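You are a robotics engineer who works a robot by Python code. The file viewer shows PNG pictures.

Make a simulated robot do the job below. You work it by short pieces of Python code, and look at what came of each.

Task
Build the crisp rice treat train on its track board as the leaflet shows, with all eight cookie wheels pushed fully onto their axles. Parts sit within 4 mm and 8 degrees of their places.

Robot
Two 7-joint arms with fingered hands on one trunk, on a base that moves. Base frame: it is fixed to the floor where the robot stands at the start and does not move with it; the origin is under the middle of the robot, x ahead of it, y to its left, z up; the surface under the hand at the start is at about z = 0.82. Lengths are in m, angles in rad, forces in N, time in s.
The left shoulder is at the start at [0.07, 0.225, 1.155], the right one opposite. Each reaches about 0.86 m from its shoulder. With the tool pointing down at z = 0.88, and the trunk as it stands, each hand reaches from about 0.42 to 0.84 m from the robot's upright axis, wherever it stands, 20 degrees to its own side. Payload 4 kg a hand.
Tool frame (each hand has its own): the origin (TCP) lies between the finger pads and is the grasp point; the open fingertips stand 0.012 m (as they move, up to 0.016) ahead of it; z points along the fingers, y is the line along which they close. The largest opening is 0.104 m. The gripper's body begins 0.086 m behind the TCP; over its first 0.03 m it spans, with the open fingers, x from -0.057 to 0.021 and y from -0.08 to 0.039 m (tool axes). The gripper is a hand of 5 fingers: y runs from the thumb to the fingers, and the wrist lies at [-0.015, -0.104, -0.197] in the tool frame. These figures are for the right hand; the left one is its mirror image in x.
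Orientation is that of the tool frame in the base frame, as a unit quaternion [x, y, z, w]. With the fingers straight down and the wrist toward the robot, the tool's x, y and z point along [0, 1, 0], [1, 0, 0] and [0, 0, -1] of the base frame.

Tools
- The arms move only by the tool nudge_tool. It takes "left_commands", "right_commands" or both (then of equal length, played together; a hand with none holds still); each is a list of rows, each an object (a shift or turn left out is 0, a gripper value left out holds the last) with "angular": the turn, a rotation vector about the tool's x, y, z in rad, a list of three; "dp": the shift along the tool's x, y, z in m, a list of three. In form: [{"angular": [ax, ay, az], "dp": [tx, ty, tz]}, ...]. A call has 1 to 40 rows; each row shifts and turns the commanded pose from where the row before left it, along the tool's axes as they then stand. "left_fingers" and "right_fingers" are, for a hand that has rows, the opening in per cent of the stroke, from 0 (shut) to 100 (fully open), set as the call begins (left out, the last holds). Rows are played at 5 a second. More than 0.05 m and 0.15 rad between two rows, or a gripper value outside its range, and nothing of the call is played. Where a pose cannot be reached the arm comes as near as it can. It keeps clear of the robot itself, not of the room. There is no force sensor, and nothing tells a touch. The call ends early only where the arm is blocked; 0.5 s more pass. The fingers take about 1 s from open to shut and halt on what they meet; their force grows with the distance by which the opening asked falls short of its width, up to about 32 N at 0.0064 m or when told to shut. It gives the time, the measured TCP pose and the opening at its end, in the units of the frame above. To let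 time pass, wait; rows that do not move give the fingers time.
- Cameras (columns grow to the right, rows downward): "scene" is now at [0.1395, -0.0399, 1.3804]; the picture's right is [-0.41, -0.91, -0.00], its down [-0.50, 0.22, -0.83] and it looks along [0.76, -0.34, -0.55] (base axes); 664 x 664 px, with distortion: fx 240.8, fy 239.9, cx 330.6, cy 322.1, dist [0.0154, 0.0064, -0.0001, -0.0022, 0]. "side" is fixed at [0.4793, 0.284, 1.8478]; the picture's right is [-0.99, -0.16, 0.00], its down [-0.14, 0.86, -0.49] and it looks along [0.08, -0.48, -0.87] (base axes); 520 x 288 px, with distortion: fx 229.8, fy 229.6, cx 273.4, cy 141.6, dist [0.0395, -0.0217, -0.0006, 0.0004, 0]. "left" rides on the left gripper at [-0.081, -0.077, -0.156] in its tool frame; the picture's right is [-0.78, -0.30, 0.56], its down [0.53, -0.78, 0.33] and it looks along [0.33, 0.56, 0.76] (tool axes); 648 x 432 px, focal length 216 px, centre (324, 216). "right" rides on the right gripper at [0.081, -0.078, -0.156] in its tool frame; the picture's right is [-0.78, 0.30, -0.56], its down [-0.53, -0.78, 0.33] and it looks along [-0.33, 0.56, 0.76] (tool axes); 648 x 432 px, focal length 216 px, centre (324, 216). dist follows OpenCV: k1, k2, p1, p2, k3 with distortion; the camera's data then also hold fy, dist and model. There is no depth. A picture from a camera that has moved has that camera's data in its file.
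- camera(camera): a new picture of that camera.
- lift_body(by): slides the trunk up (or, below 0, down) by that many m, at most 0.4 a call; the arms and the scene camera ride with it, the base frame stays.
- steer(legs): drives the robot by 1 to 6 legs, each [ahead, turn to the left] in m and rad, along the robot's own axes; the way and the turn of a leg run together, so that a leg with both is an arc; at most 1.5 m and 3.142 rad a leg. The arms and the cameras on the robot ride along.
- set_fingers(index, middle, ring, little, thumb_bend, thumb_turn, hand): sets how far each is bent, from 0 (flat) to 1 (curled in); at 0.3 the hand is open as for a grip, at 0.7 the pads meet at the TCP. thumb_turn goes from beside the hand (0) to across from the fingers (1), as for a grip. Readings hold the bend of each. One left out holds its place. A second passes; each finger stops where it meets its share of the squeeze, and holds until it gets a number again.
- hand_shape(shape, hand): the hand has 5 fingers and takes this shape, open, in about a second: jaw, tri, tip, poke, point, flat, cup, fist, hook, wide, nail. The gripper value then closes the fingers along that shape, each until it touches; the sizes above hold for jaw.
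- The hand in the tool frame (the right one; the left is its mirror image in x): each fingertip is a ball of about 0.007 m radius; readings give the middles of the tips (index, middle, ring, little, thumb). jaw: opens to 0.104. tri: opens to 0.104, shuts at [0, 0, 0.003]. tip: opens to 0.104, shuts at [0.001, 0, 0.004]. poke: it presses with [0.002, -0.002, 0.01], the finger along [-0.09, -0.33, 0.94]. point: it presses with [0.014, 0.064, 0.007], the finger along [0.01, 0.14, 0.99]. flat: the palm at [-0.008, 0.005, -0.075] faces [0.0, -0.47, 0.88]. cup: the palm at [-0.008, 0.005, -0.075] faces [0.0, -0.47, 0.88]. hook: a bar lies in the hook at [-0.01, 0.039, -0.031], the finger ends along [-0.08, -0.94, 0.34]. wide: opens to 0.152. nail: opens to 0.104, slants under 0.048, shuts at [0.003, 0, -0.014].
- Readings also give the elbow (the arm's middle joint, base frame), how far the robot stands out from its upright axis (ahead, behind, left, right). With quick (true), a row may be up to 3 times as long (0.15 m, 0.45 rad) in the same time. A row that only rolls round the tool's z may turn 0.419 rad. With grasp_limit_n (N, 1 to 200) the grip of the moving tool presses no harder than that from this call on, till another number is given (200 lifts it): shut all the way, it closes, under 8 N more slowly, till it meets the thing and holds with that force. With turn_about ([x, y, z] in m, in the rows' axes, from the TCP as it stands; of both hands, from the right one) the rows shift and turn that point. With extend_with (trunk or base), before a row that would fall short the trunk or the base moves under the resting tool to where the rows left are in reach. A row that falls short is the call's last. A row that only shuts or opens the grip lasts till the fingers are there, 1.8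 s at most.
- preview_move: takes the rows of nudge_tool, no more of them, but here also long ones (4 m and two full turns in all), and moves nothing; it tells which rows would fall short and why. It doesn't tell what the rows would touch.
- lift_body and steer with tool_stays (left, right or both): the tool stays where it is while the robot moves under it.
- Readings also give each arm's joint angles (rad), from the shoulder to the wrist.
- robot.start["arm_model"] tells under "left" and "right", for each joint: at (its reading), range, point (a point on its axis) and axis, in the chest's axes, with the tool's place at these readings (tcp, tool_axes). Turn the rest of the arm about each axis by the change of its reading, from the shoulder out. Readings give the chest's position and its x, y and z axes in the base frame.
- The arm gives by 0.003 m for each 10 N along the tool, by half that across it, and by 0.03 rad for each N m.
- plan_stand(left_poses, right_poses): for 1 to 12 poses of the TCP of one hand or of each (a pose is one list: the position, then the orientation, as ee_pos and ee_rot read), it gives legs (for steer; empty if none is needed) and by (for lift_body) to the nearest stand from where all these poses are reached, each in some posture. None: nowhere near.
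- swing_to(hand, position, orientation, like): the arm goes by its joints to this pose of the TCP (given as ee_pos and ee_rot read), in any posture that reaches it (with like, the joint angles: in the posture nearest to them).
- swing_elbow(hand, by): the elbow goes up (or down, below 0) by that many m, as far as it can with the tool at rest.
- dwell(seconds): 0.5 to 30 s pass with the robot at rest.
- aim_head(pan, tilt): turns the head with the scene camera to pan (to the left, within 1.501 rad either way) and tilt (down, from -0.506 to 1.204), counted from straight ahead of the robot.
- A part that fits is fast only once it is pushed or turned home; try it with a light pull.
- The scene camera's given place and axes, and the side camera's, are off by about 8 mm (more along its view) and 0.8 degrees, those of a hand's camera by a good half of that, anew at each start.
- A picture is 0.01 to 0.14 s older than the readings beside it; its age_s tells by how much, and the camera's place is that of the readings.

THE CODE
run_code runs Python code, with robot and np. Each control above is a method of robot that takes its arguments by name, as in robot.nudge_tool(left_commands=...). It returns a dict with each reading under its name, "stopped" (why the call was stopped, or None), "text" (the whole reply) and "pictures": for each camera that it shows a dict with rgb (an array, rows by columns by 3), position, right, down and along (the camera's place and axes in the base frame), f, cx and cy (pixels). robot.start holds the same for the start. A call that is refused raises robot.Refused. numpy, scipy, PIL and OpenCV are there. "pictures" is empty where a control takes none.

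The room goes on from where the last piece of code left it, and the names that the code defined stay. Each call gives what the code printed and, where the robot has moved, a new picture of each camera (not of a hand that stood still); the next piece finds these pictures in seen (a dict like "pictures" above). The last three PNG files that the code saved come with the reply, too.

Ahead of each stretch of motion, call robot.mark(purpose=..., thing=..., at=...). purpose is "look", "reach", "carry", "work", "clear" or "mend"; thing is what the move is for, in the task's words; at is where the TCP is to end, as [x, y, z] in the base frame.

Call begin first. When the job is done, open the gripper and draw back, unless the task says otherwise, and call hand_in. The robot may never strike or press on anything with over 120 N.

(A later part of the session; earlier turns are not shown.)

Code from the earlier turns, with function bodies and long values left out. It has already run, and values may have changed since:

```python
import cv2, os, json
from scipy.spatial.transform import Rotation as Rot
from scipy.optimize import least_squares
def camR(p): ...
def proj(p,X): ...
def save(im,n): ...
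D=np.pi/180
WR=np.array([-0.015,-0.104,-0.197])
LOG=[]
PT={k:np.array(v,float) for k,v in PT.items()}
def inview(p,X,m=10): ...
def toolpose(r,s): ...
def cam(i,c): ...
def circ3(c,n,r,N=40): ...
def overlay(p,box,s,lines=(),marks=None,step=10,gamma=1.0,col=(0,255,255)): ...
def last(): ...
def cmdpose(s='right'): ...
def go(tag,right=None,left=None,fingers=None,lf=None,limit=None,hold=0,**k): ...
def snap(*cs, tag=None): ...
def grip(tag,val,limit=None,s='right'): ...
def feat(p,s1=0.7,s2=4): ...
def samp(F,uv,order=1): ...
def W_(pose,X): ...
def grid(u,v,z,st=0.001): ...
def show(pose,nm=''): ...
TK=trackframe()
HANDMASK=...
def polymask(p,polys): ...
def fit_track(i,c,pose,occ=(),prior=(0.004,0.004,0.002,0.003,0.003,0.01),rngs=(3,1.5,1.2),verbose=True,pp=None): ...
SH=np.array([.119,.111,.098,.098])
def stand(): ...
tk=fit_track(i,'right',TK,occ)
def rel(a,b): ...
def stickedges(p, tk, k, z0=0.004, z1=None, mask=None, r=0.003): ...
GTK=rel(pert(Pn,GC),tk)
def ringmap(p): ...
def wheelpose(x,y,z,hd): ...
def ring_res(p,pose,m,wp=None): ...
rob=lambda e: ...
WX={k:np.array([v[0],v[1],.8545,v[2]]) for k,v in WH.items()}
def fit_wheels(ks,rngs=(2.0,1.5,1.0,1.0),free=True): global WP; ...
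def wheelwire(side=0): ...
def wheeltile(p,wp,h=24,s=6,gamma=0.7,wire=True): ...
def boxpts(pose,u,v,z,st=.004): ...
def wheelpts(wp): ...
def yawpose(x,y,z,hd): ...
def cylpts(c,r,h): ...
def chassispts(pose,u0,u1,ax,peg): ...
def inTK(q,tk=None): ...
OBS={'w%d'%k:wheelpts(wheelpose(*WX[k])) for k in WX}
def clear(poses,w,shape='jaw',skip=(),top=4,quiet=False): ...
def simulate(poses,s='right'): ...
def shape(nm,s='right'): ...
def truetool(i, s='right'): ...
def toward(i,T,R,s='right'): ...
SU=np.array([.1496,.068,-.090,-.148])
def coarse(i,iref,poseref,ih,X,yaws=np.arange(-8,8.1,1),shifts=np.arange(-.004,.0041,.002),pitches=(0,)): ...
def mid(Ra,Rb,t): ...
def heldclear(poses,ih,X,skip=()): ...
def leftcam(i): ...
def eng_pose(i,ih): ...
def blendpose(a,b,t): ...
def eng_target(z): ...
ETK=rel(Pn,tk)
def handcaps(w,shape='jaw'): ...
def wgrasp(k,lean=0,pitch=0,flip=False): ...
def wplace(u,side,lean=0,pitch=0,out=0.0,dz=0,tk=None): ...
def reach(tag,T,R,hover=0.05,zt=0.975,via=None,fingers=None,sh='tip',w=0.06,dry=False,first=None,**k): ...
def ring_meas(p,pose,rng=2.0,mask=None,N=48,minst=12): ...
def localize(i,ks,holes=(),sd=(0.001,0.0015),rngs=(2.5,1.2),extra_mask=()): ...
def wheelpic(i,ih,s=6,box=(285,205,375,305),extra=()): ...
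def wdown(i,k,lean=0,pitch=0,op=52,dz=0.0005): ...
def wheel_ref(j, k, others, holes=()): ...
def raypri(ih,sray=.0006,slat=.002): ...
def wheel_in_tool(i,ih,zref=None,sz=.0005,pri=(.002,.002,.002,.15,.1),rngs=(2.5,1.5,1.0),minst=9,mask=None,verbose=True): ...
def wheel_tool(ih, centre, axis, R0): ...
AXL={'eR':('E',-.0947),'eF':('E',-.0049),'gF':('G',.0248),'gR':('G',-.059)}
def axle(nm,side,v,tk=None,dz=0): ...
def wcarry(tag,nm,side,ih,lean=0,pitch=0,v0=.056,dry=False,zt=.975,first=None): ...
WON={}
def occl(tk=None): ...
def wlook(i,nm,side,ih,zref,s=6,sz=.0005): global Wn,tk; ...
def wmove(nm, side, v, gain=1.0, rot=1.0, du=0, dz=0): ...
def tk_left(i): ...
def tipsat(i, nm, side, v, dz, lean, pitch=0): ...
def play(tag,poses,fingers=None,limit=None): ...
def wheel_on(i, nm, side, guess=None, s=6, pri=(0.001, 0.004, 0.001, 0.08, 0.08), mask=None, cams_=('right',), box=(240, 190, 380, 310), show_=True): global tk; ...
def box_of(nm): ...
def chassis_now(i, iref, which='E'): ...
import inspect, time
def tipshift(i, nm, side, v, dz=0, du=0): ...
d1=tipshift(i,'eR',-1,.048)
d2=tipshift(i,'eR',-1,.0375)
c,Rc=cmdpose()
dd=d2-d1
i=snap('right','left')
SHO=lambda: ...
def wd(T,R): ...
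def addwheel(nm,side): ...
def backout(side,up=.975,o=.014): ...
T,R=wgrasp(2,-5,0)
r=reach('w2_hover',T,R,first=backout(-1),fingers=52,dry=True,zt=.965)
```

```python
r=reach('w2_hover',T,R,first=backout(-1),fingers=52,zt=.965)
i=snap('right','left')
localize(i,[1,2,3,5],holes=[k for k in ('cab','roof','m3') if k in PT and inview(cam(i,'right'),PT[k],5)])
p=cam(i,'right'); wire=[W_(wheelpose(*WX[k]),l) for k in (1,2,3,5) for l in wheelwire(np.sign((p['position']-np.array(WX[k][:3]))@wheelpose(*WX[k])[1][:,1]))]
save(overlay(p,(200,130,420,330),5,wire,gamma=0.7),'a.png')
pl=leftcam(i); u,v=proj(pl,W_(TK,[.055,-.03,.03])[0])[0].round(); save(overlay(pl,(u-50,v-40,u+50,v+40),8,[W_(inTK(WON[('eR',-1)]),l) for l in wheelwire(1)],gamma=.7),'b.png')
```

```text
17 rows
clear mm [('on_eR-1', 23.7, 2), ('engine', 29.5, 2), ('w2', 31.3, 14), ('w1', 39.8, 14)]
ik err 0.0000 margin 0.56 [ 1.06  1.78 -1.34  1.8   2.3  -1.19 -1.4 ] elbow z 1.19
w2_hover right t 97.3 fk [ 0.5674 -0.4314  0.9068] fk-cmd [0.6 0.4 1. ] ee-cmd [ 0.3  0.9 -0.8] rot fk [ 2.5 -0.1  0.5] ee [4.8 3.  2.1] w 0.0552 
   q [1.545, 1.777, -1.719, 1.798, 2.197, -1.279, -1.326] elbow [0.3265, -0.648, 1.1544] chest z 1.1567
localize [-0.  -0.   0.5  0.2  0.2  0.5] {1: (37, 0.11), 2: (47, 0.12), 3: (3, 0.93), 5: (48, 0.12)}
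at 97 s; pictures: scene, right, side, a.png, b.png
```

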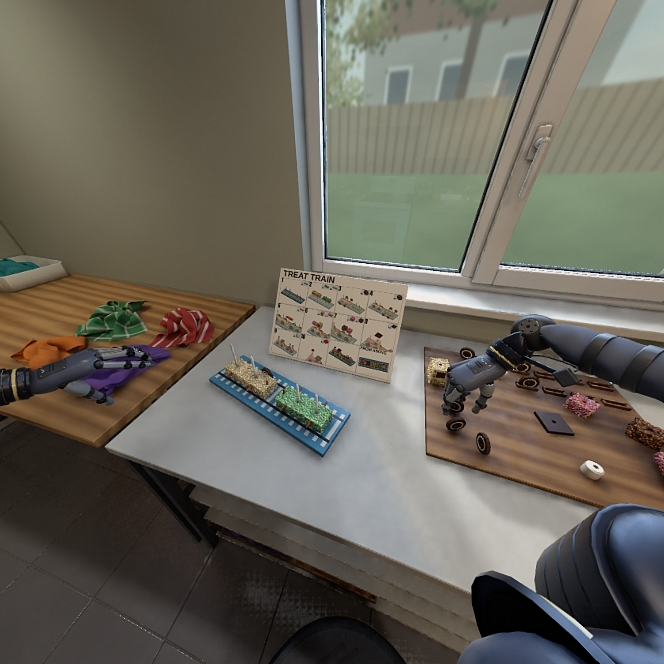

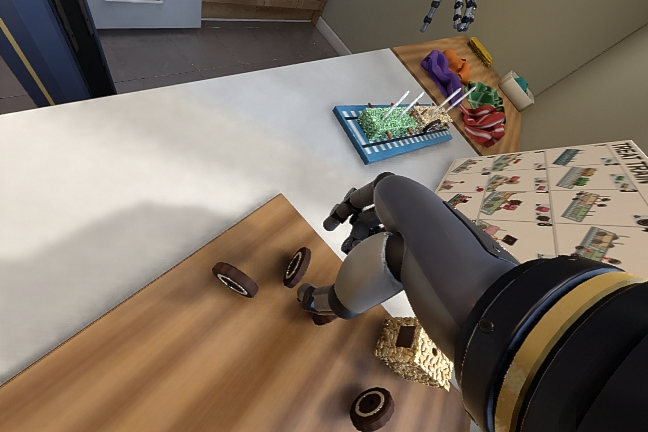

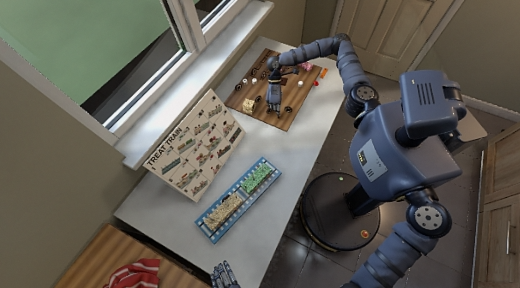

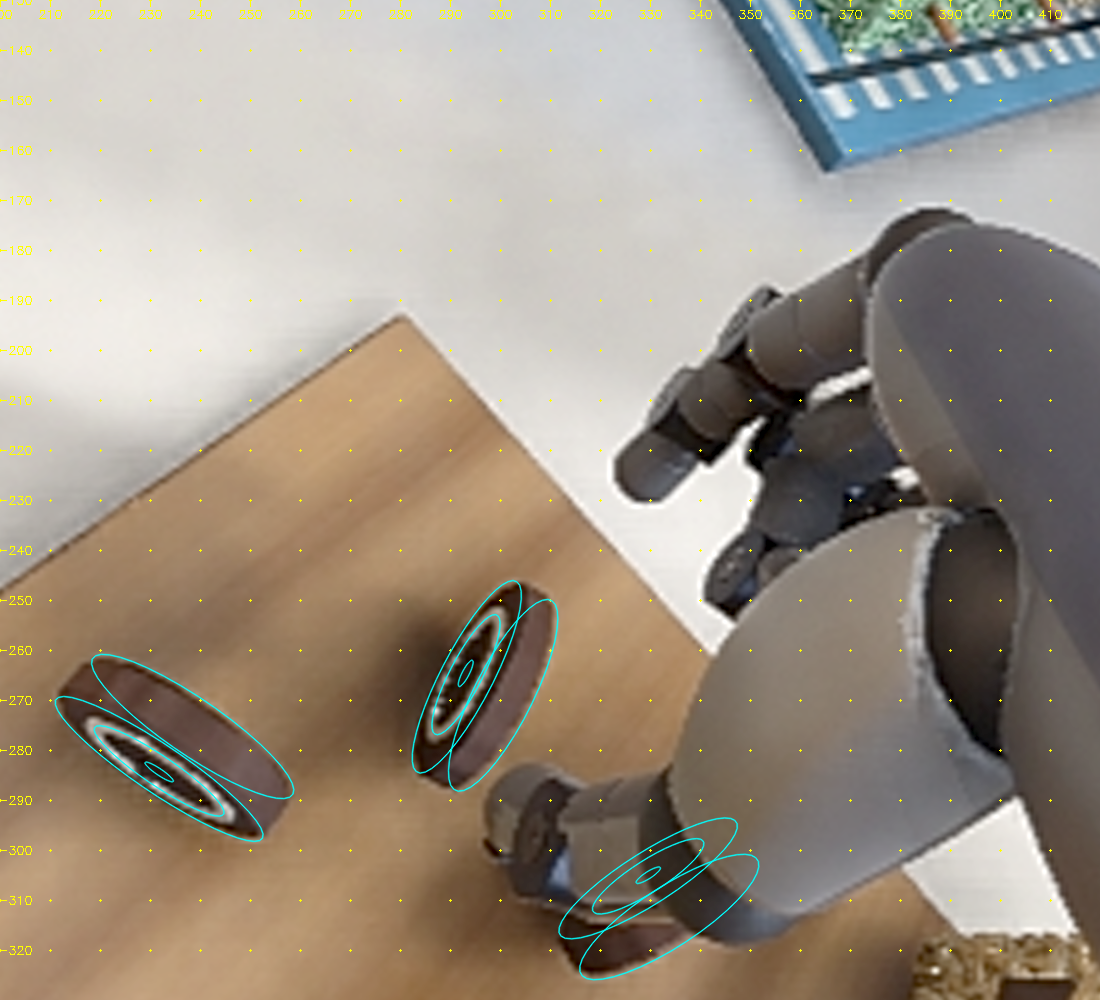

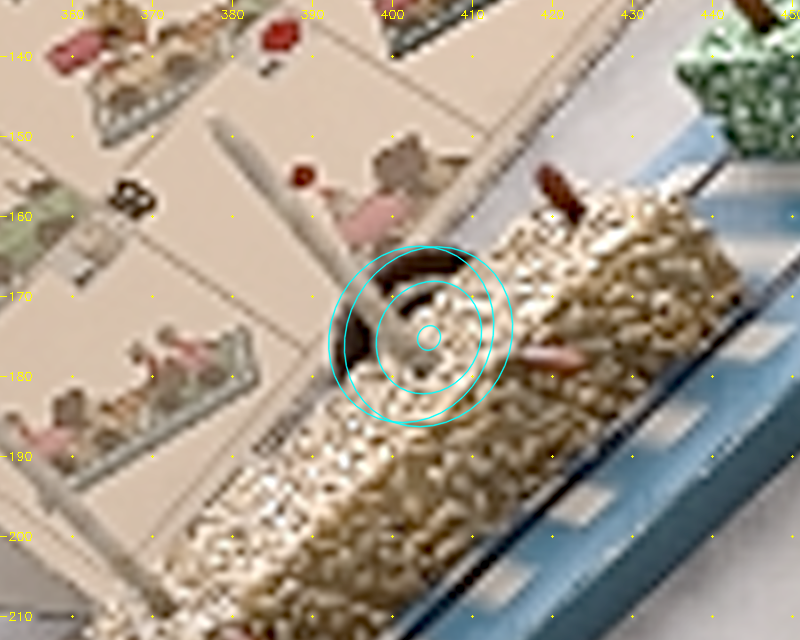

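```python
TIPC=np.array([0.0003,0,.004])
j,ih=wdown(i,2,-5,0,op=None)
ZR=wheel_ref(j,2,[1,5])
wheelpic(j,ih)
```

```text
w2_down right t 99.1 fk [ 0.566  -0.4318  0.8577] fk-cmd [0.5 1.8 1.9] ee-cmd [0.8 0.5 1.6] rot fk [5.2 3.3 0.7] ee [5.5 2.9 0.9] w 0.0552 
   q [1.478, 1.738, -1.817, 1.761, 2.22, -1.15, -1.429] elbow [0.3348, -0.6404, 1.1508] chest z 1.1567
[[-0.0003  0.0342  0.0038]
 [-0.0097 -0.0038 -0.0473]
 [-0.0003 -0.0348  0.0025]]
wheel in tool mm [ 0.4 -0.6  6.2] axle dir [0.996 0.006 0.089] n 64 mad 0.08 sd [0.3 0.3 0.7 3.3 4.1]
localize [ 0.6  0.5 -0.1 -0.3  0.2 -0.3] {1: (47, 0.16), 5: (32, 0.15), 2: (48, 0.14)}
static [ 0.5 -0.8  6. ]
at 99 s; pictures: scene, right, side
```

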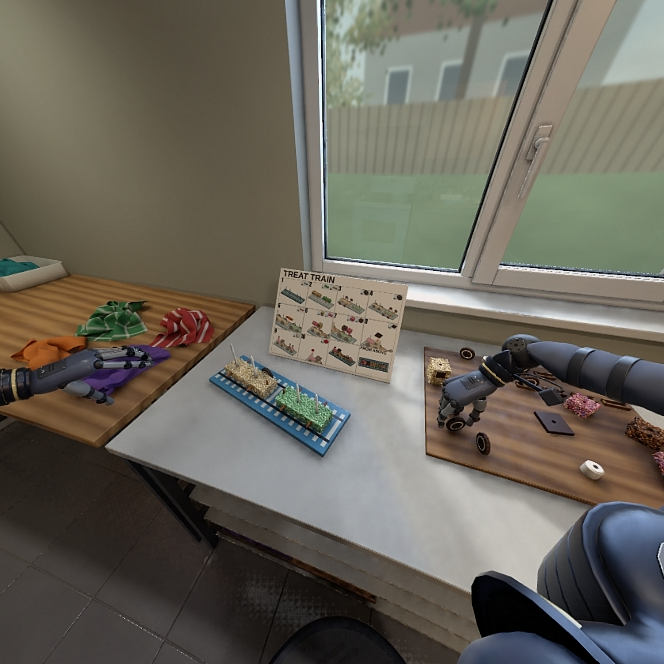

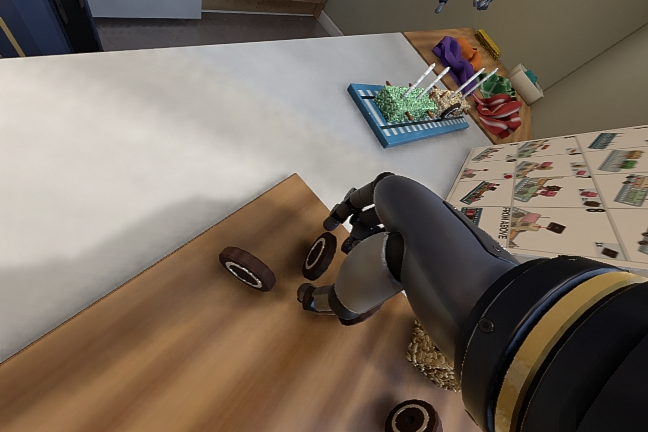

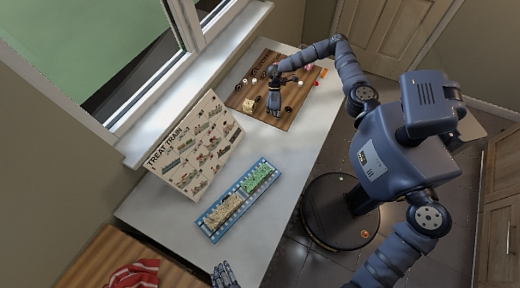

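```python
r=grip('w2_close',0,14); j=snap('right')
ih=wheel_in_tool(j,ih,ZR); save(wheelpic(j,ih),'a.png')
OBS.pop('w2',None)
wcarry('w2_carry','eF',-1,ih,-5,12,dry=True)
```

```text
w2_close right t 100.2 fk [ 0.5656 -0.4323  0.8573] fk-cmd [0.1 1.3 1.6] ee-cmd [-0.3  0.7  0.2] rot fk [3.8 2.  0.1] ee [5.5 2.9 0.9] w 0.0412 
   q [1.477, 1.74, -1.817, 1.763, 2.218, -1.148, -1.429] elbow [0.3302, -0.644, 1.154] chest z 1.1567
   tips [[-0.0003, 0.0251, 0.0033], [-0.0087, -0.0035, -0.0483], [-0.0249, -0.0072, -0.0568], [-0.0361, -0.0084, -0.064], [0.0, -0.03, 0.0027]] [0.56, 0.94, 0.96, 0.97, 0.53, 1.0]
wheel in tool mm [-0.5 -0.7  5.9] axle dir [0.997 0.001 0.071] n 64 mad 0.07 sd [0.2 0.2 0.4 5.5 6. ]
21 rows
clear mm [('engine', 16.5, 14), ('on_eR-1', 33.9, 13), ('w3', 35.1, 14), ('w1', 36.3, 14)]
ik err 0.0000 margin 0.60 [ 1.21  0.21 -1.12  0.77  1.26 -0.72 -0.17] elbow z 1.05
held clear mm [('engine', 8.0), ('w3', 40.4), ('w1', 41.7), ('s0', 49.2)]
not played
at 100 s; pictures: scene, right, side, a.png
```

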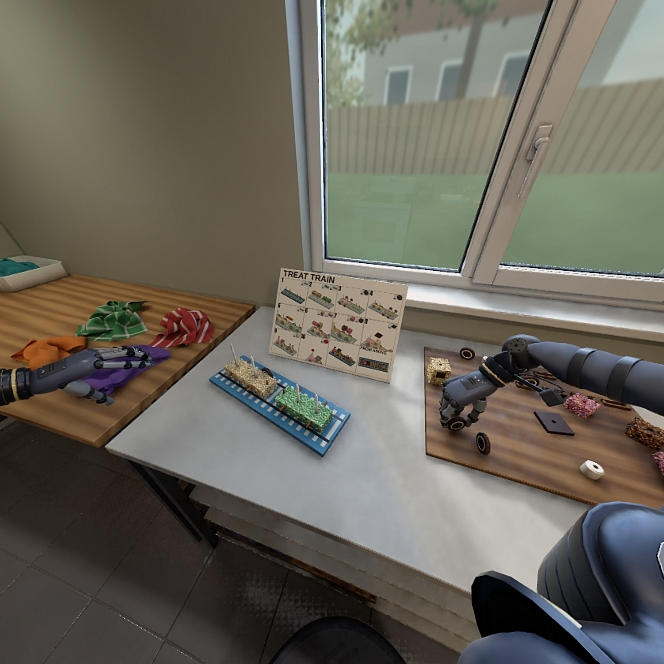

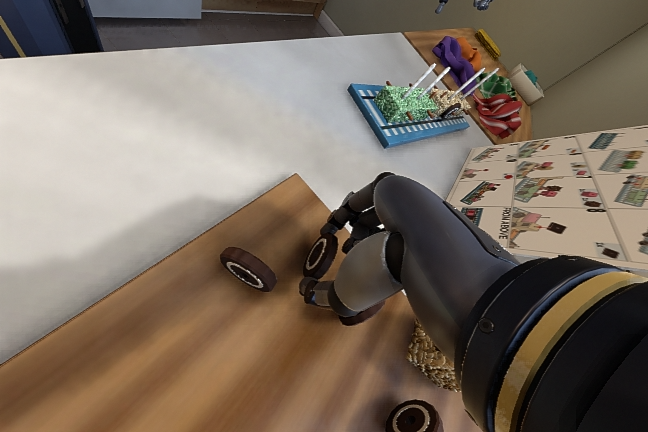

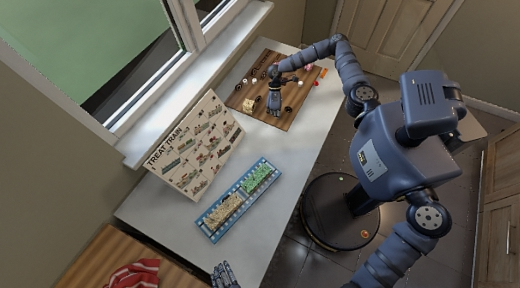

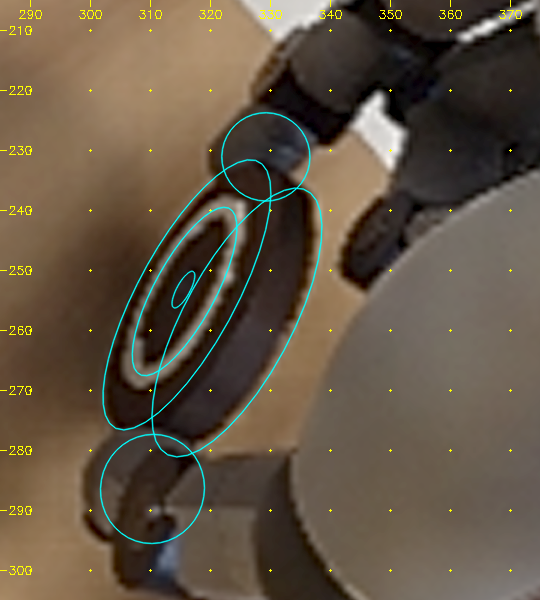

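```python
print([(k,L['tag']) for k,L in enumerate(LOG) if k>30])
iseat=[k for k,L in enumerate(LOG) if L['tag']=='w4_seat'][0]; iref=[k for k,L in enumerate(LOG) if L['tag']=='w4_align'][0]
ETK0=ETK; ETKn=chassis_now(iseat,iref,'E')
```

```text
[(31, 'w4_close'), (32, 'w4_lift'), (33, 'w4_carry'), (34, 'w4_align'), (35, 'w4_on'), (36, 'w4_push'), (37, 'w4_letgo'), (38, 'w4_reclose'), (39, 'w4_on2'), (40, 'w4_home'), (41, 'w4_press'), (42, 'w4_pull'), (43, 'w4_pull2'), (44, 'w4_open'), (45, 'w4_out'), (46, 'w4_seat'), (47, 'w2_hover'), (48, 'w2_down'), (49, 'w2_close')]
ncc 0.625 sd [ 0.74  0.26  0.71 20.54 11.08  3.47]
was [0.1497 0.001  0.0301] ypr [0.17 0.01 0.03]
now [ 0.1497 -0.001   0.0303] ypr [-1.27  0.1  -0.24]
at 100 s; pictures: none, as the robot has not moved
```

```python
ETK=(np.r_[ETKn[0][:2],.0301],Rot.from_euler('z',-1.2*D).as_matrix()); addwheel('eR',-1)
T,R=wheel_tool(ih,*axle('eF',-1,.029),wplace(0,-1,-5,12)[1])
robot.mark(purpose='carry',thing='cookie wheel',at=T.tolist())
c,Rc=cmdpose()
r=wcarry('w2_carry','eF',-1,ih,-5,12,first=[(c+[0,0,.03],Rc)])
i=snap('right','left')
ih=wlook(i,'eF',-1,ih,ZR)
print(r['right_fingertips'][0],r['right_fingertips'][4])
```

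```text
21 rows
clear mm [('engine', 17.9, 2), ('w1', 30.4, 14), ('on_eR-1', 33.9, 13), ('w3', 36.5, 14)]
ik err 0.0000 margin 0.60 [ 1.21  0.22 -1.13  0.8   1.23 -0.71 -0.11] elbow z 1.05
held clear mm [('engine', 9.8), ('w1', 34.0), ('w3', 40.3), ('on_eR-1', 49.7)]
w2_carry right t 104.8 fk [0.7973 0.1149 0.8684] fk-cmd [ 0.9 -0.3  1.5] ee-cmd [ 1.8 -0.1  1.8] rot fk [ 2.3  2.4 -1.8] ee [ 3.2  4.3 -1.9] w 0.0374 
   q [1.405, 0.257, -1.648, 0.798, 1.662, -0.52, -0.065] elbow [0.5507, -0.255, 1.0983] chest z 1.1544
wheel in tool mm [-1.4 -0.1  5.6] axle dir [0.997 0.001 0.081] n 64 mad 0.05 sd [0.2 0.2 0.4 5.  5.5]
numpy/_core/fromnumeric.py:3860: RuntimeWarning: Mean of empty slice.
  return _methods._mean(a, axis=axis, dtype=dtype,
numpy/_core/_methods.py:144: RuntimeWarning: invalid value encountered in scalar divide
  ret = ret.dtype.type(ret / rcount)
track 50 right n 0 mad nan d mm/mrad [0. 0. 0. 0. 0. 0.] bias [0. 0. 0.] sd [ 4.  4.  2.  3.  3. 10.]
wheel vs axle mm: along track -0.3  v -57.1  height 3.8  tilt deg yaw 0.2 roll -0.4
[-0.0003, 0.0251, 0.0033] [0.0005, -0.0277, 0.0025]
at 105 s; pictures: scene, right, side, a.png
```

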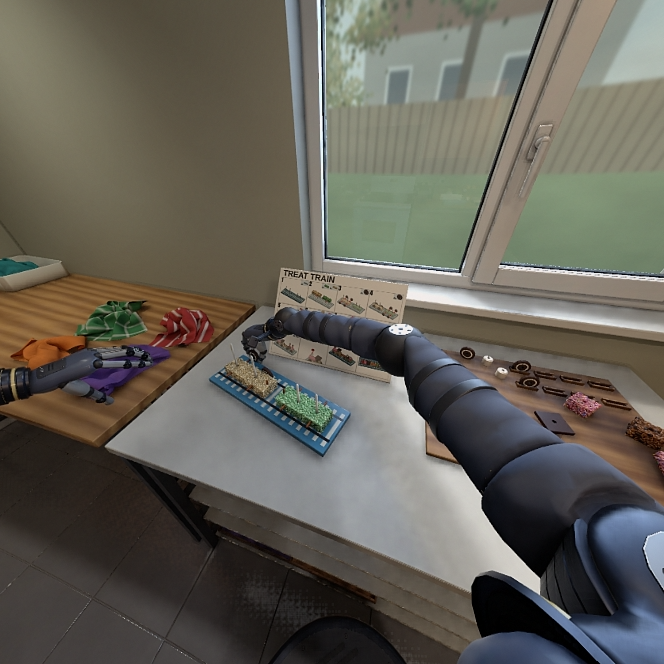

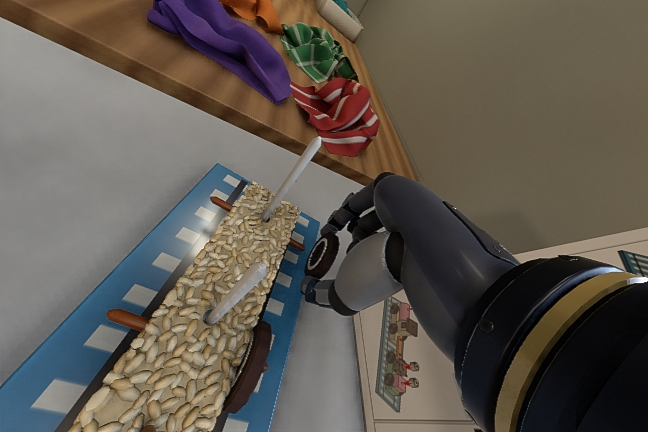

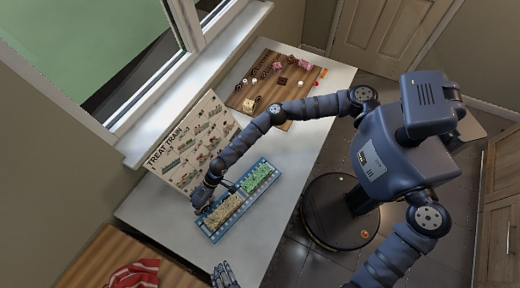

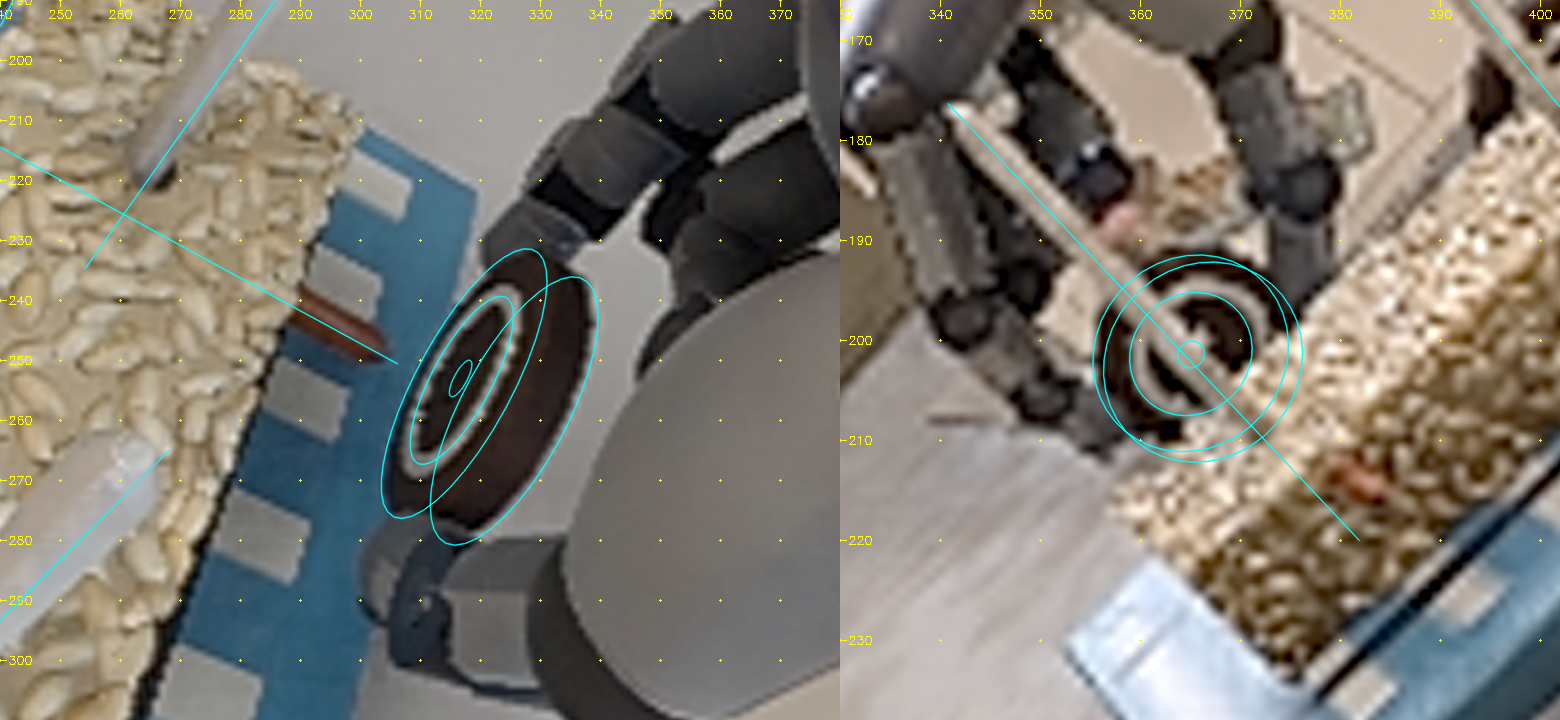

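```python
def hullmask(p,X):
    R=camR(p); c=(np.asarray(X,float)-p['position'])@R
    if c[:,2].max()<0.01: return np.zeros((3,2),np.float32)-50
    c[:,2]=np.maximum(c[:,2],0.01); return cv2.convexHull(np.clip(proj(p,c@R.T+p['position']),-4000,4000).astype(np.float32)).reshape(-1,2)
def cyl_off(p,A,B,r=.003,mask=None,rng=2.5,N=12):
    # sideways offset (m) of a seen rod from the model line A-B, and the direction in which it is measured
    X=A+np.linspace(0,1,N)[:,None]*(B-A); ax=(B-A)/np.linalg.norm(B-A)
    if ((X-p['position'])@camR(p))[:,2].min()<0.03: return None
    uv=proj(p,X); t=proj(p,X+ax*.001)-uv; t/=np.linalg.norm(t,axis=1,keepdims=True); n=np.c_[-t[:,1],t[:,0]]
    sd=np.cross(X-p['position'],ax); sd/=np.linalg.norm(sd,axis=1,keepdims=True); hs=((proj(p,X+r*sd)-uv)*n).sum(1); hw=np.abs(hs)
    h,w=p['rgb'].shape[:2]; ok=(uv[:,0]>10)&(uv[:,0]<w-10)&(uv[:,1]>10)&(uv[:,1]<h-10)
    if mask is not None: ii=np.clip(np.round(uv).astype(int),0,[w-1,h-1]); ok&=mask[ii[:,1],ii[:,0]]==0
    if ok.sum()<5: return None
    im=p['rgb'].astype(np.float32); offs=np.arange(-rng,rng+.01,.1)
    red=(im[...,0]-im[...,2])/(im.sum(2)+40)*255
    def G(s,sg):
        Q=uv[ok]+s[:,None]*n[ok]; return (sg*(samp(red,Q-.7*n[ok],3)-samp(red,Q+.7*n[ok],3))).mean()
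    fs=(.8,.9,1,1.1); sc=np.array([[G(o+hw[ok]*f,1)+G(o-hw[ok]*f,-1) for o in offs] for f in fs]); a,b=np.unravel_index(sc.argmax(),sc.shape)
    return offs[b]/hs[ok].mean()*r,sd[ok].mean(0),fs[a]*r,sc.max()
def axles_seen(p,t_,which):
    out={}
    for nm in [n for n in AXL if AXL[n][0]==which]:
        for s in(1,-1):
            if (nm,s) in WON: continue
            m=cyl_off(p,axle(nm,s,.030,t_)[0],axle(nm,s,.039,t_)[0],mask=polymask(p,[HANDMASK['right']]) if False else None)
            if m: out[(nm,s)]=m; print('  axle',nm,s,'offset %.2f mm along'%(m[0]*1e3),np.round(t_[1].T@m[1],2),'r %.1f score %.0f'%(m[2]*1e3,m[3]))
    return out
ih=wlook(i,'eF',-1,ih,ZR)
axles_seen(cam(i,'right'),tk,'E');
for k in (0,1): print(stickedges(cam(i,'right'),tk,k,z0=.036))
```

```text
wheel in tool mm [-1.4 -0.   5.6] axle dir [0.997 0.001 0.081] n 64 mad 0.05 sd [0.2 0.2 0.4 5.  5.6]
track 50 right n 24 mad 0.12 d mm/mrad [-0.   1.5 -0.4  0.3 -0.8  2.9] bias [-0.   -0.04 -0.22] sd [0.1 0.2 0.5 2.7 2.6 1.2]
wheel vs axle mm: along track -0.4  v -59.0  height 4.0  tilt deg yaw 0.4 roll -0.4
  axle eR 1 offset 0.41 mm along [ 0.99 -0.02  0.15] r 2.7 score 150
  axle eF 1 offset 0.47 mm along [ 0.8  -0.02  0.6 ] r 2.7 score 135
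  axle eF -1 offset 0.09 mm along [-0.8   0.02 -0.6 ] r 2.7 score 132
(np.float64(0.20000000000000195), 0.003, np.float64(0.0001368383673823692), array([-0.1006, -0.9949,  0.0004]))
(np.float64(0.6000000000000023), 0.003, np.float64(0.0002673390945012666), array([-0.3169, -0.9484,  0.0006]))
at 105 s; pictures: a.png
```

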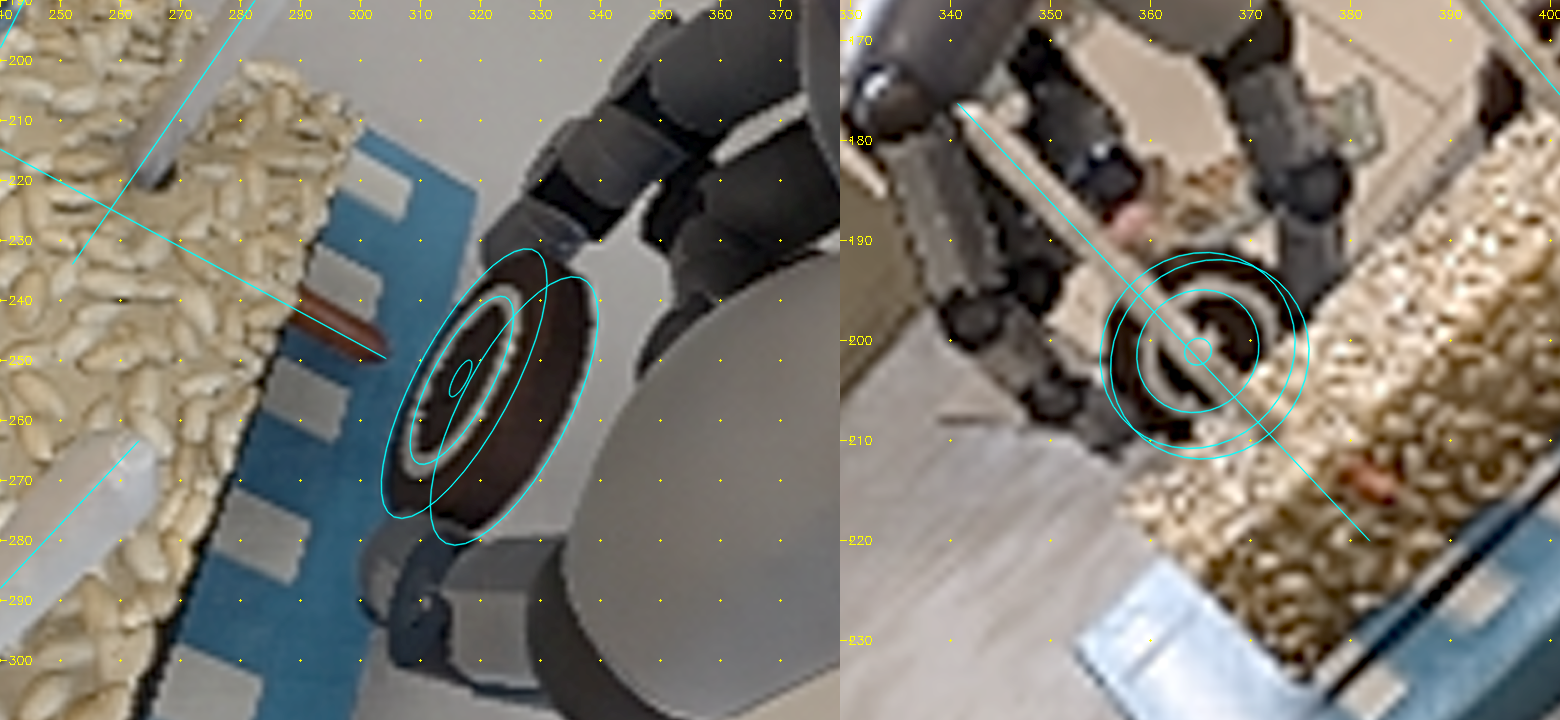

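```python
T,R=wmove('eF',-1,.0505,dz=-.0003)
r=go('w2_align',right=[(T,R)],v=0.025,nmin=2)
i=snap('right','left'); ih=wlook(i,'eF',-1,ih,ZR); axles_seen(cam(i,'right'),tk,'E');
```

```text
w2_align right t 106.0 fk [0.7895 0.1209 0.8641] fk-cmd [-0.1  0.5  1.4] ee-cmd [2.2 0.5 0.5] rot fk [-2.4 -3.7  2.3] ee [-0.6 -0.8 -0. ] w 0.0374 
   q [1.4, 0.251, -1.655, 0.813, 1.644, -0.511, -0.044] elbow [0.5485, -0.2534, 1.0974] chest z 1.1544
wheel in tool mm [-1.4 -0.1  5.6] axle dir [ 0.997 -0.003  0.08 ] n 59 mad 0.06 sd [0.2 0.2 0.4 5.4 5.8]
track 51 right n 33 mad 0.08 d mm/mrad [ 0.2  2.2 -0.4 -0.3 -1.5  3.4] bias [ 0.03 -0.14 -0.26] sd [0.1 0.2 0.4 2.7 2.3 1.1]
wheel vs axle mm: along track -0.1  v -49.9  height -0.4  tilt deg yaw -0.4 roll -0.4
  axle eR 1 offset 0.45 mm along [ 0.99 -0.02  0.15] r 2.7 score 142
  axle eF 1 offset 0.47 mm along [ 0.79 -0.02  0.61] r 2.7 score 127
  axle eF -1 offset -0.09 mm along [-0.79  0.02 -0.61] r 2.4 score 122
at 106 s; pictures: scene, right, side, a.png
```

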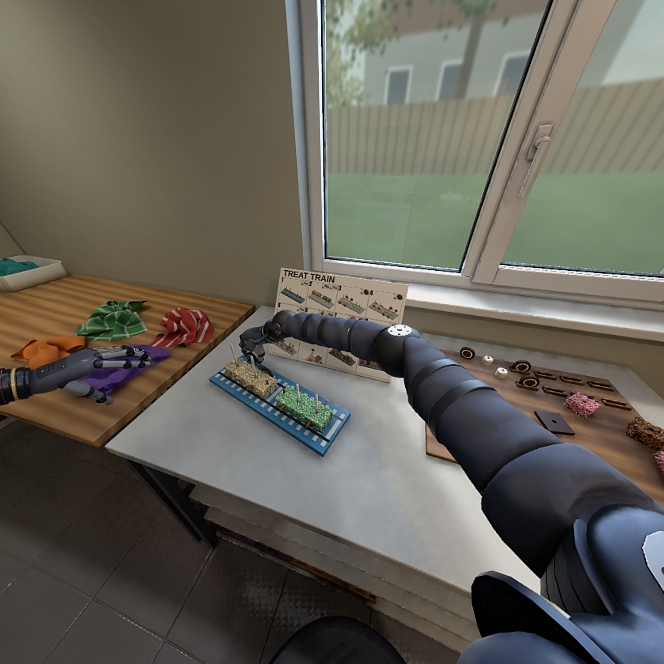

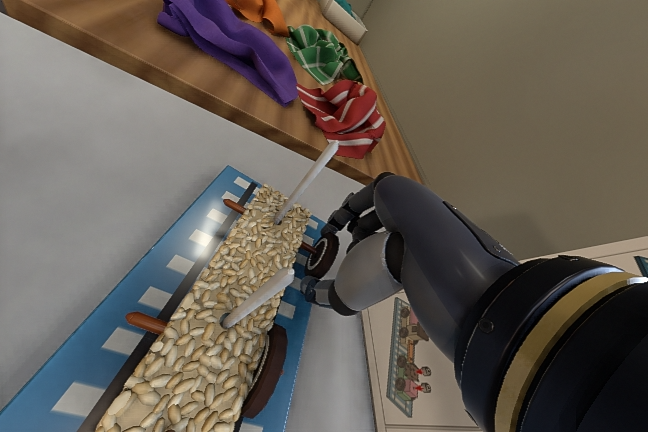

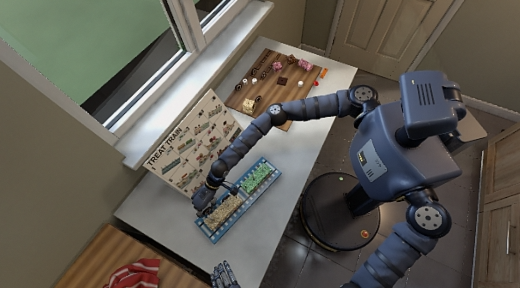

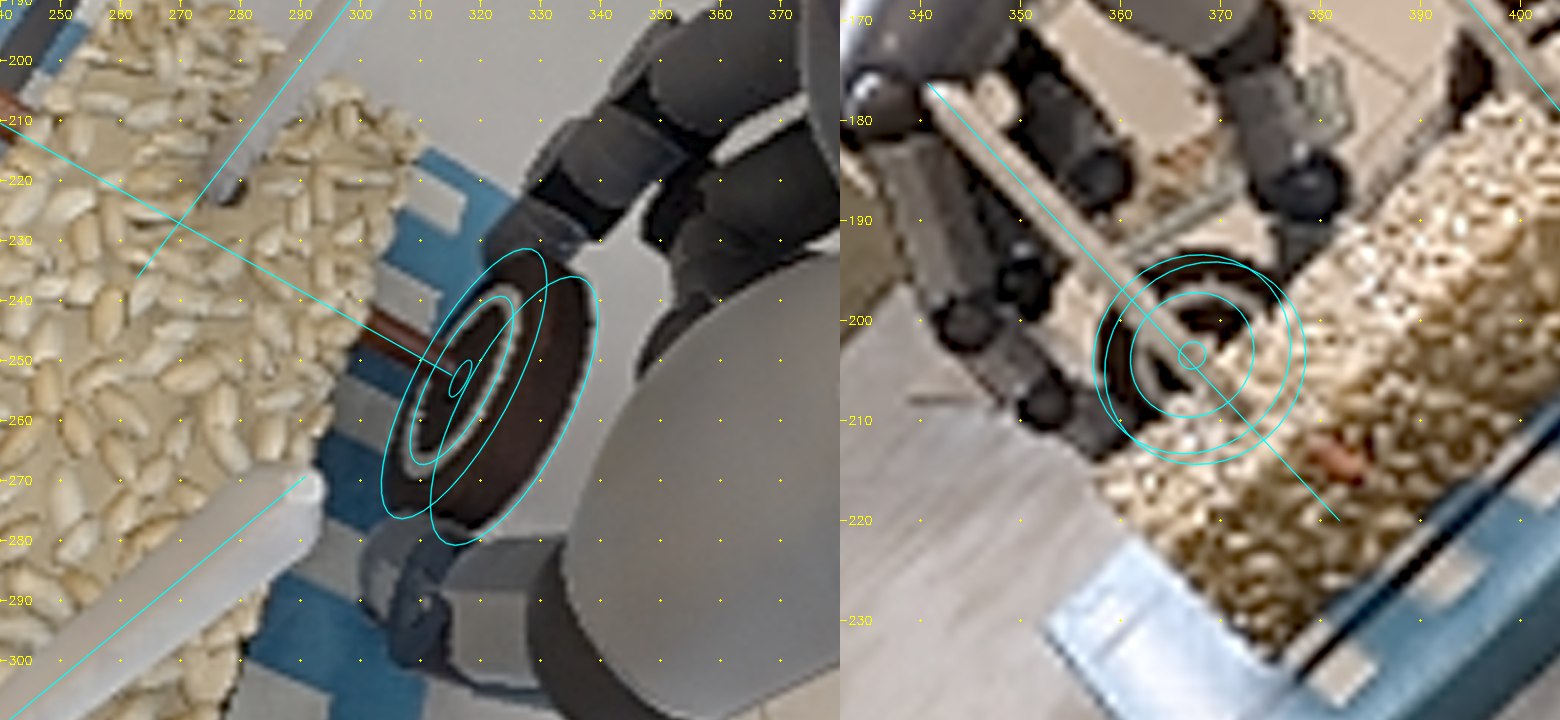

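```python
T,R=wmove('eF',-1,.0345,dz=-.0002,rot=0.5)
robot.mark(purpose='work',thing='cookie wheel (push onto axle)',at=T.tolist())
r=go('w2_on',right=[(T,R)],v=0.02,nmin=2)
i=snap('right','left'); ih=wlook(i,'eF',-1,ih,ZR)
```

```text
w2_on right t 107.4 fk [0.7779 0.1293 0.864 ] fk-cmd [0.8 0.  1.1] ee-cmd [ 2.5  1.3 -0.1] rot fk [-3.3  3.7  3.1] ee [-4.5  3.3  4.3] w 0.037 
   q [1.41, 0.248, -1.679, 0.852, 1.6, -0.504, 0.042] elbow [0.5499, -0.2541, 1.1023] chest z 1.1544
wheel in tool mm [-1.7  0.2  5.7] axle dir [ 0.997 -0.008  0.08 ] n 44 mad 0.10 sd [ 0.3  0.2  0.5 10.8  7.6]
track 52 right n 35 mad 0.09 d mm/mrad [ 0.1  1.8 -0.4 -0.2 -1.6  2.2] bias [ 0.06 -0.11 -0.26] sd [0.1 0.2 0.4 3.  2.2 1.2]
wheel vs axle mm: along track 0.6  v -35.3  height -0.5  tilt deg yaw -0.6 roll 0.1
at 108 s; pictures: scene, right, side, a.png
```

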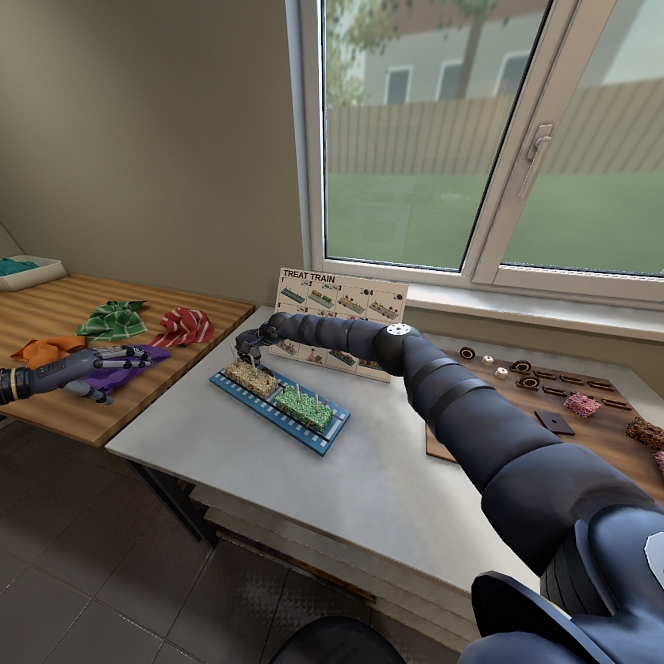

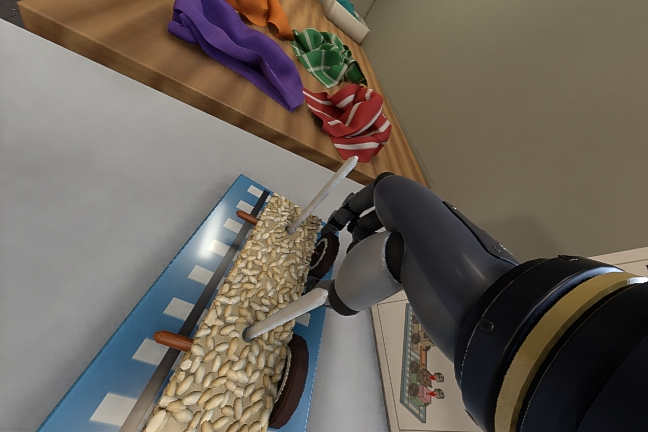

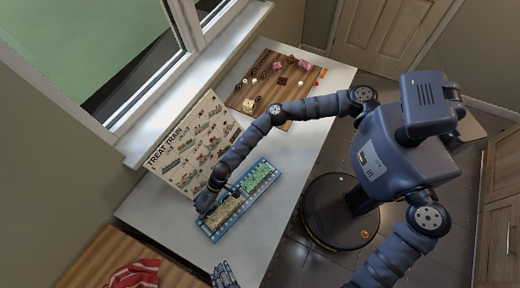

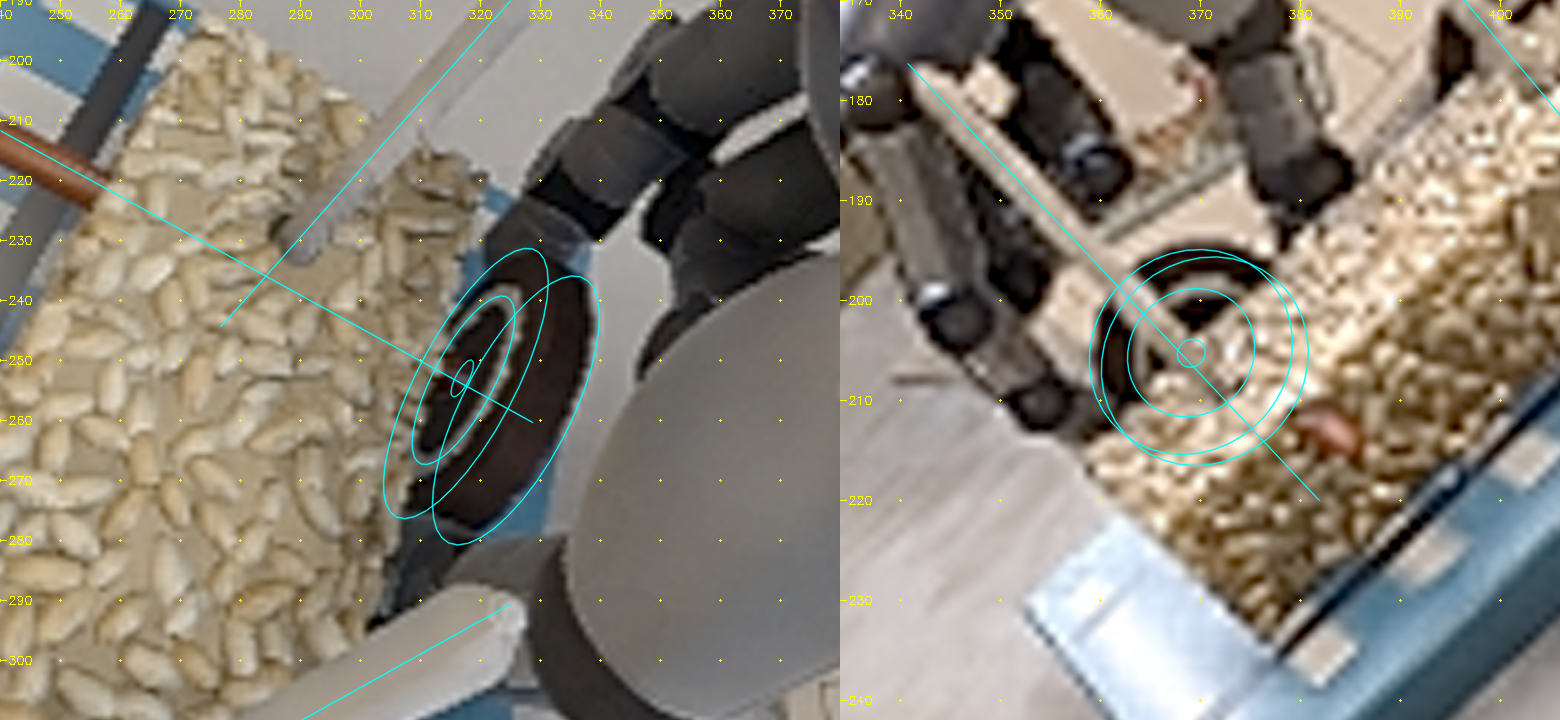

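```python
T,R=wmove('eF',-1,.031,dz=0,rot=0.5,gain=0.5)
r=go('w2_on2',right=[(T,R)],v=0.02,nmin=2)
r=grip('w2_open',56)
i=snap('right','left')
ia=[k for k,L in enumerate(LOG) if L['tag']=='w2_align'][0]
def chassis_fit(i,iref,which='E',ur=None):
    t0=fit_track(iref,'right',TK,occl(),verbose=False); t1=fit_track(i,'right',TK,occl(),verbose=False); ch=CHREF[iref] if iref in CHREF else (ETK if which=='E' else GTK)
    X=grid(ur or ((-.125,.02) if which=='E' else (-.085,.04)),(-.02,.02),.0007,st=.0012); pr,pn=cam(iref,'right'),cam(i,'right'); ok=np.ones(len(X),bool)
    for p,t_ in ((pr,t0),(pn,t1)):
        Y=W_(inTK(ch,t_),X); uv=proj(p,Y); m=polymask(p,[HANDMASK['right']]+[hullmask(p,W_(t_,np.vstack([circ3([SU[k],0,z],.0045) for z in(.03,SH[k])]))) for k in range(4)])
        ii=np.clip(np.round(uv).astype(int),0,[647,431]); ok&=(((Y-p['position'])@camR(p))[:,2]>.04)&(uv[:,0]>5)&(uv[:,0]<642)&(uv[:,1]>5)&(uv[:,1]<426)&(m[ii[:,1],ii[:,0]]==0)
    X=X[ok]; d=np.zeros(3); P_=lambda d:inTK((ch[0]+[d[0],d[1],0],Rot.from_euler('z',d[2]).as_matrix()@ch[1]),t1)
    for s1 in (2.5,1.5,.8):
        a=samp(feat(pr,s1),proj(pr,W_(inTK(ch,t0),X))); F=feat(pn,s1)
        f=lambda d:(lambda e:e/np.sqrt(1+(e/.7)**2))(samp(F,proj(pn,W_(P_(d),X)))-a)
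        if s1>2: d=min([np.array([du,dv,y*D]) for du in(-.001,0,.001) for dv in np.arange(-.002,.0021,.001) for y in np.arange(-2,2.1,1)],key=lambda d:(f(d)**2).sum())
        d=least_squares(f,d,x_scale=[.001,.001,.02],jac=lambda d:np.stack([(f(d+h)-f(d-h))/(2*h.sum()) for h in np.diag([1e-4]*2+[2e-3])],1)).x
    q=rel(P_(d),t1); print('ncc %.2f n %d'%(np.corrcoef(a,samp(F,proj(pn,W_(P_(d),X))))[0,1],len(X)),end=' '); show(q,which+' now'); return q
CHREF={ia:ETK}
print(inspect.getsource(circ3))
ETK=chassis_fit(i,ia); addwheel('eR',-1)
wheel_on(i,'eF',-1,guess=.033)
```

```text
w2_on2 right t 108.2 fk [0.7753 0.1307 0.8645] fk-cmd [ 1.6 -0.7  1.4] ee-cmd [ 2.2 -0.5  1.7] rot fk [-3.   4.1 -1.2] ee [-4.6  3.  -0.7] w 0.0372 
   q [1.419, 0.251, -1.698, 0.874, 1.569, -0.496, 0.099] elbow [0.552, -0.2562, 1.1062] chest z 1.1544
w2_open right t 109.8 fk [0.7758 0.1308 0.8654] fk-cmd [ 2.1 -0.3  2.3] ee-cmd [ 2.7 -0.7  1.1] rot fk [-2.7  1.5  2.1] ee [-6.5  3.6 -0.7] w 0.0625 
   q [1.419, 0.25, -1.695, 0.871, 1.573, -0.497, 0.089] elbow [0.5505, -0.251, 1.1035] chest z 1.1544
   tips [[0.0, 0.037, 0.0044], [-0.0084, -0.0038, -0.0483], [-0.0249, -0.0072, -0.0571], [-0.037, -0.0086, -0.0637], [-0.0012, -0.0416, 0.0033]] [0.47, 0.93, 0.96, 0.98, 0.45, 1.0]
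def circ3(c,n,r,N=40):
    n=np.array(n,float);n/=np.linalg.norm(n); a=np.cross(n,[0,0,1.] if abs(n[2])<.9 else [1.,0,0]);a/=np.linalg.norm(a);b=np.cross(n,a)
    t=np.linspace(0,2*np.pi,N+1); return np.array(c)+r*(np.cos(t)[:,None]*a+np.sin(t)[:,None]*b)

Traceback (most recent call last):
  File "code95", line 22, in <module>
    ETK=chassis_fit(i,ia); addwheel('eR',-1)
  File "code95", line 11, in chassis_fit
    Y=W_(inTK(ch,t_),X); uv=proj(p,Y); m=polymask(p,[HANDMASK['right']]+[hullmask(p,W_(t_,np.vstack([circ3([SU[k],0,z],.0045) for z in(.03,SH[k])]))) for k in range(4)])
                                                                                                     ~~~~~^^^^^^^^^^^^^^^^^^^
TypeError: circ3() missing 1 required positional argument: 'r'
at 110 s; pictures: scene, right, side
```

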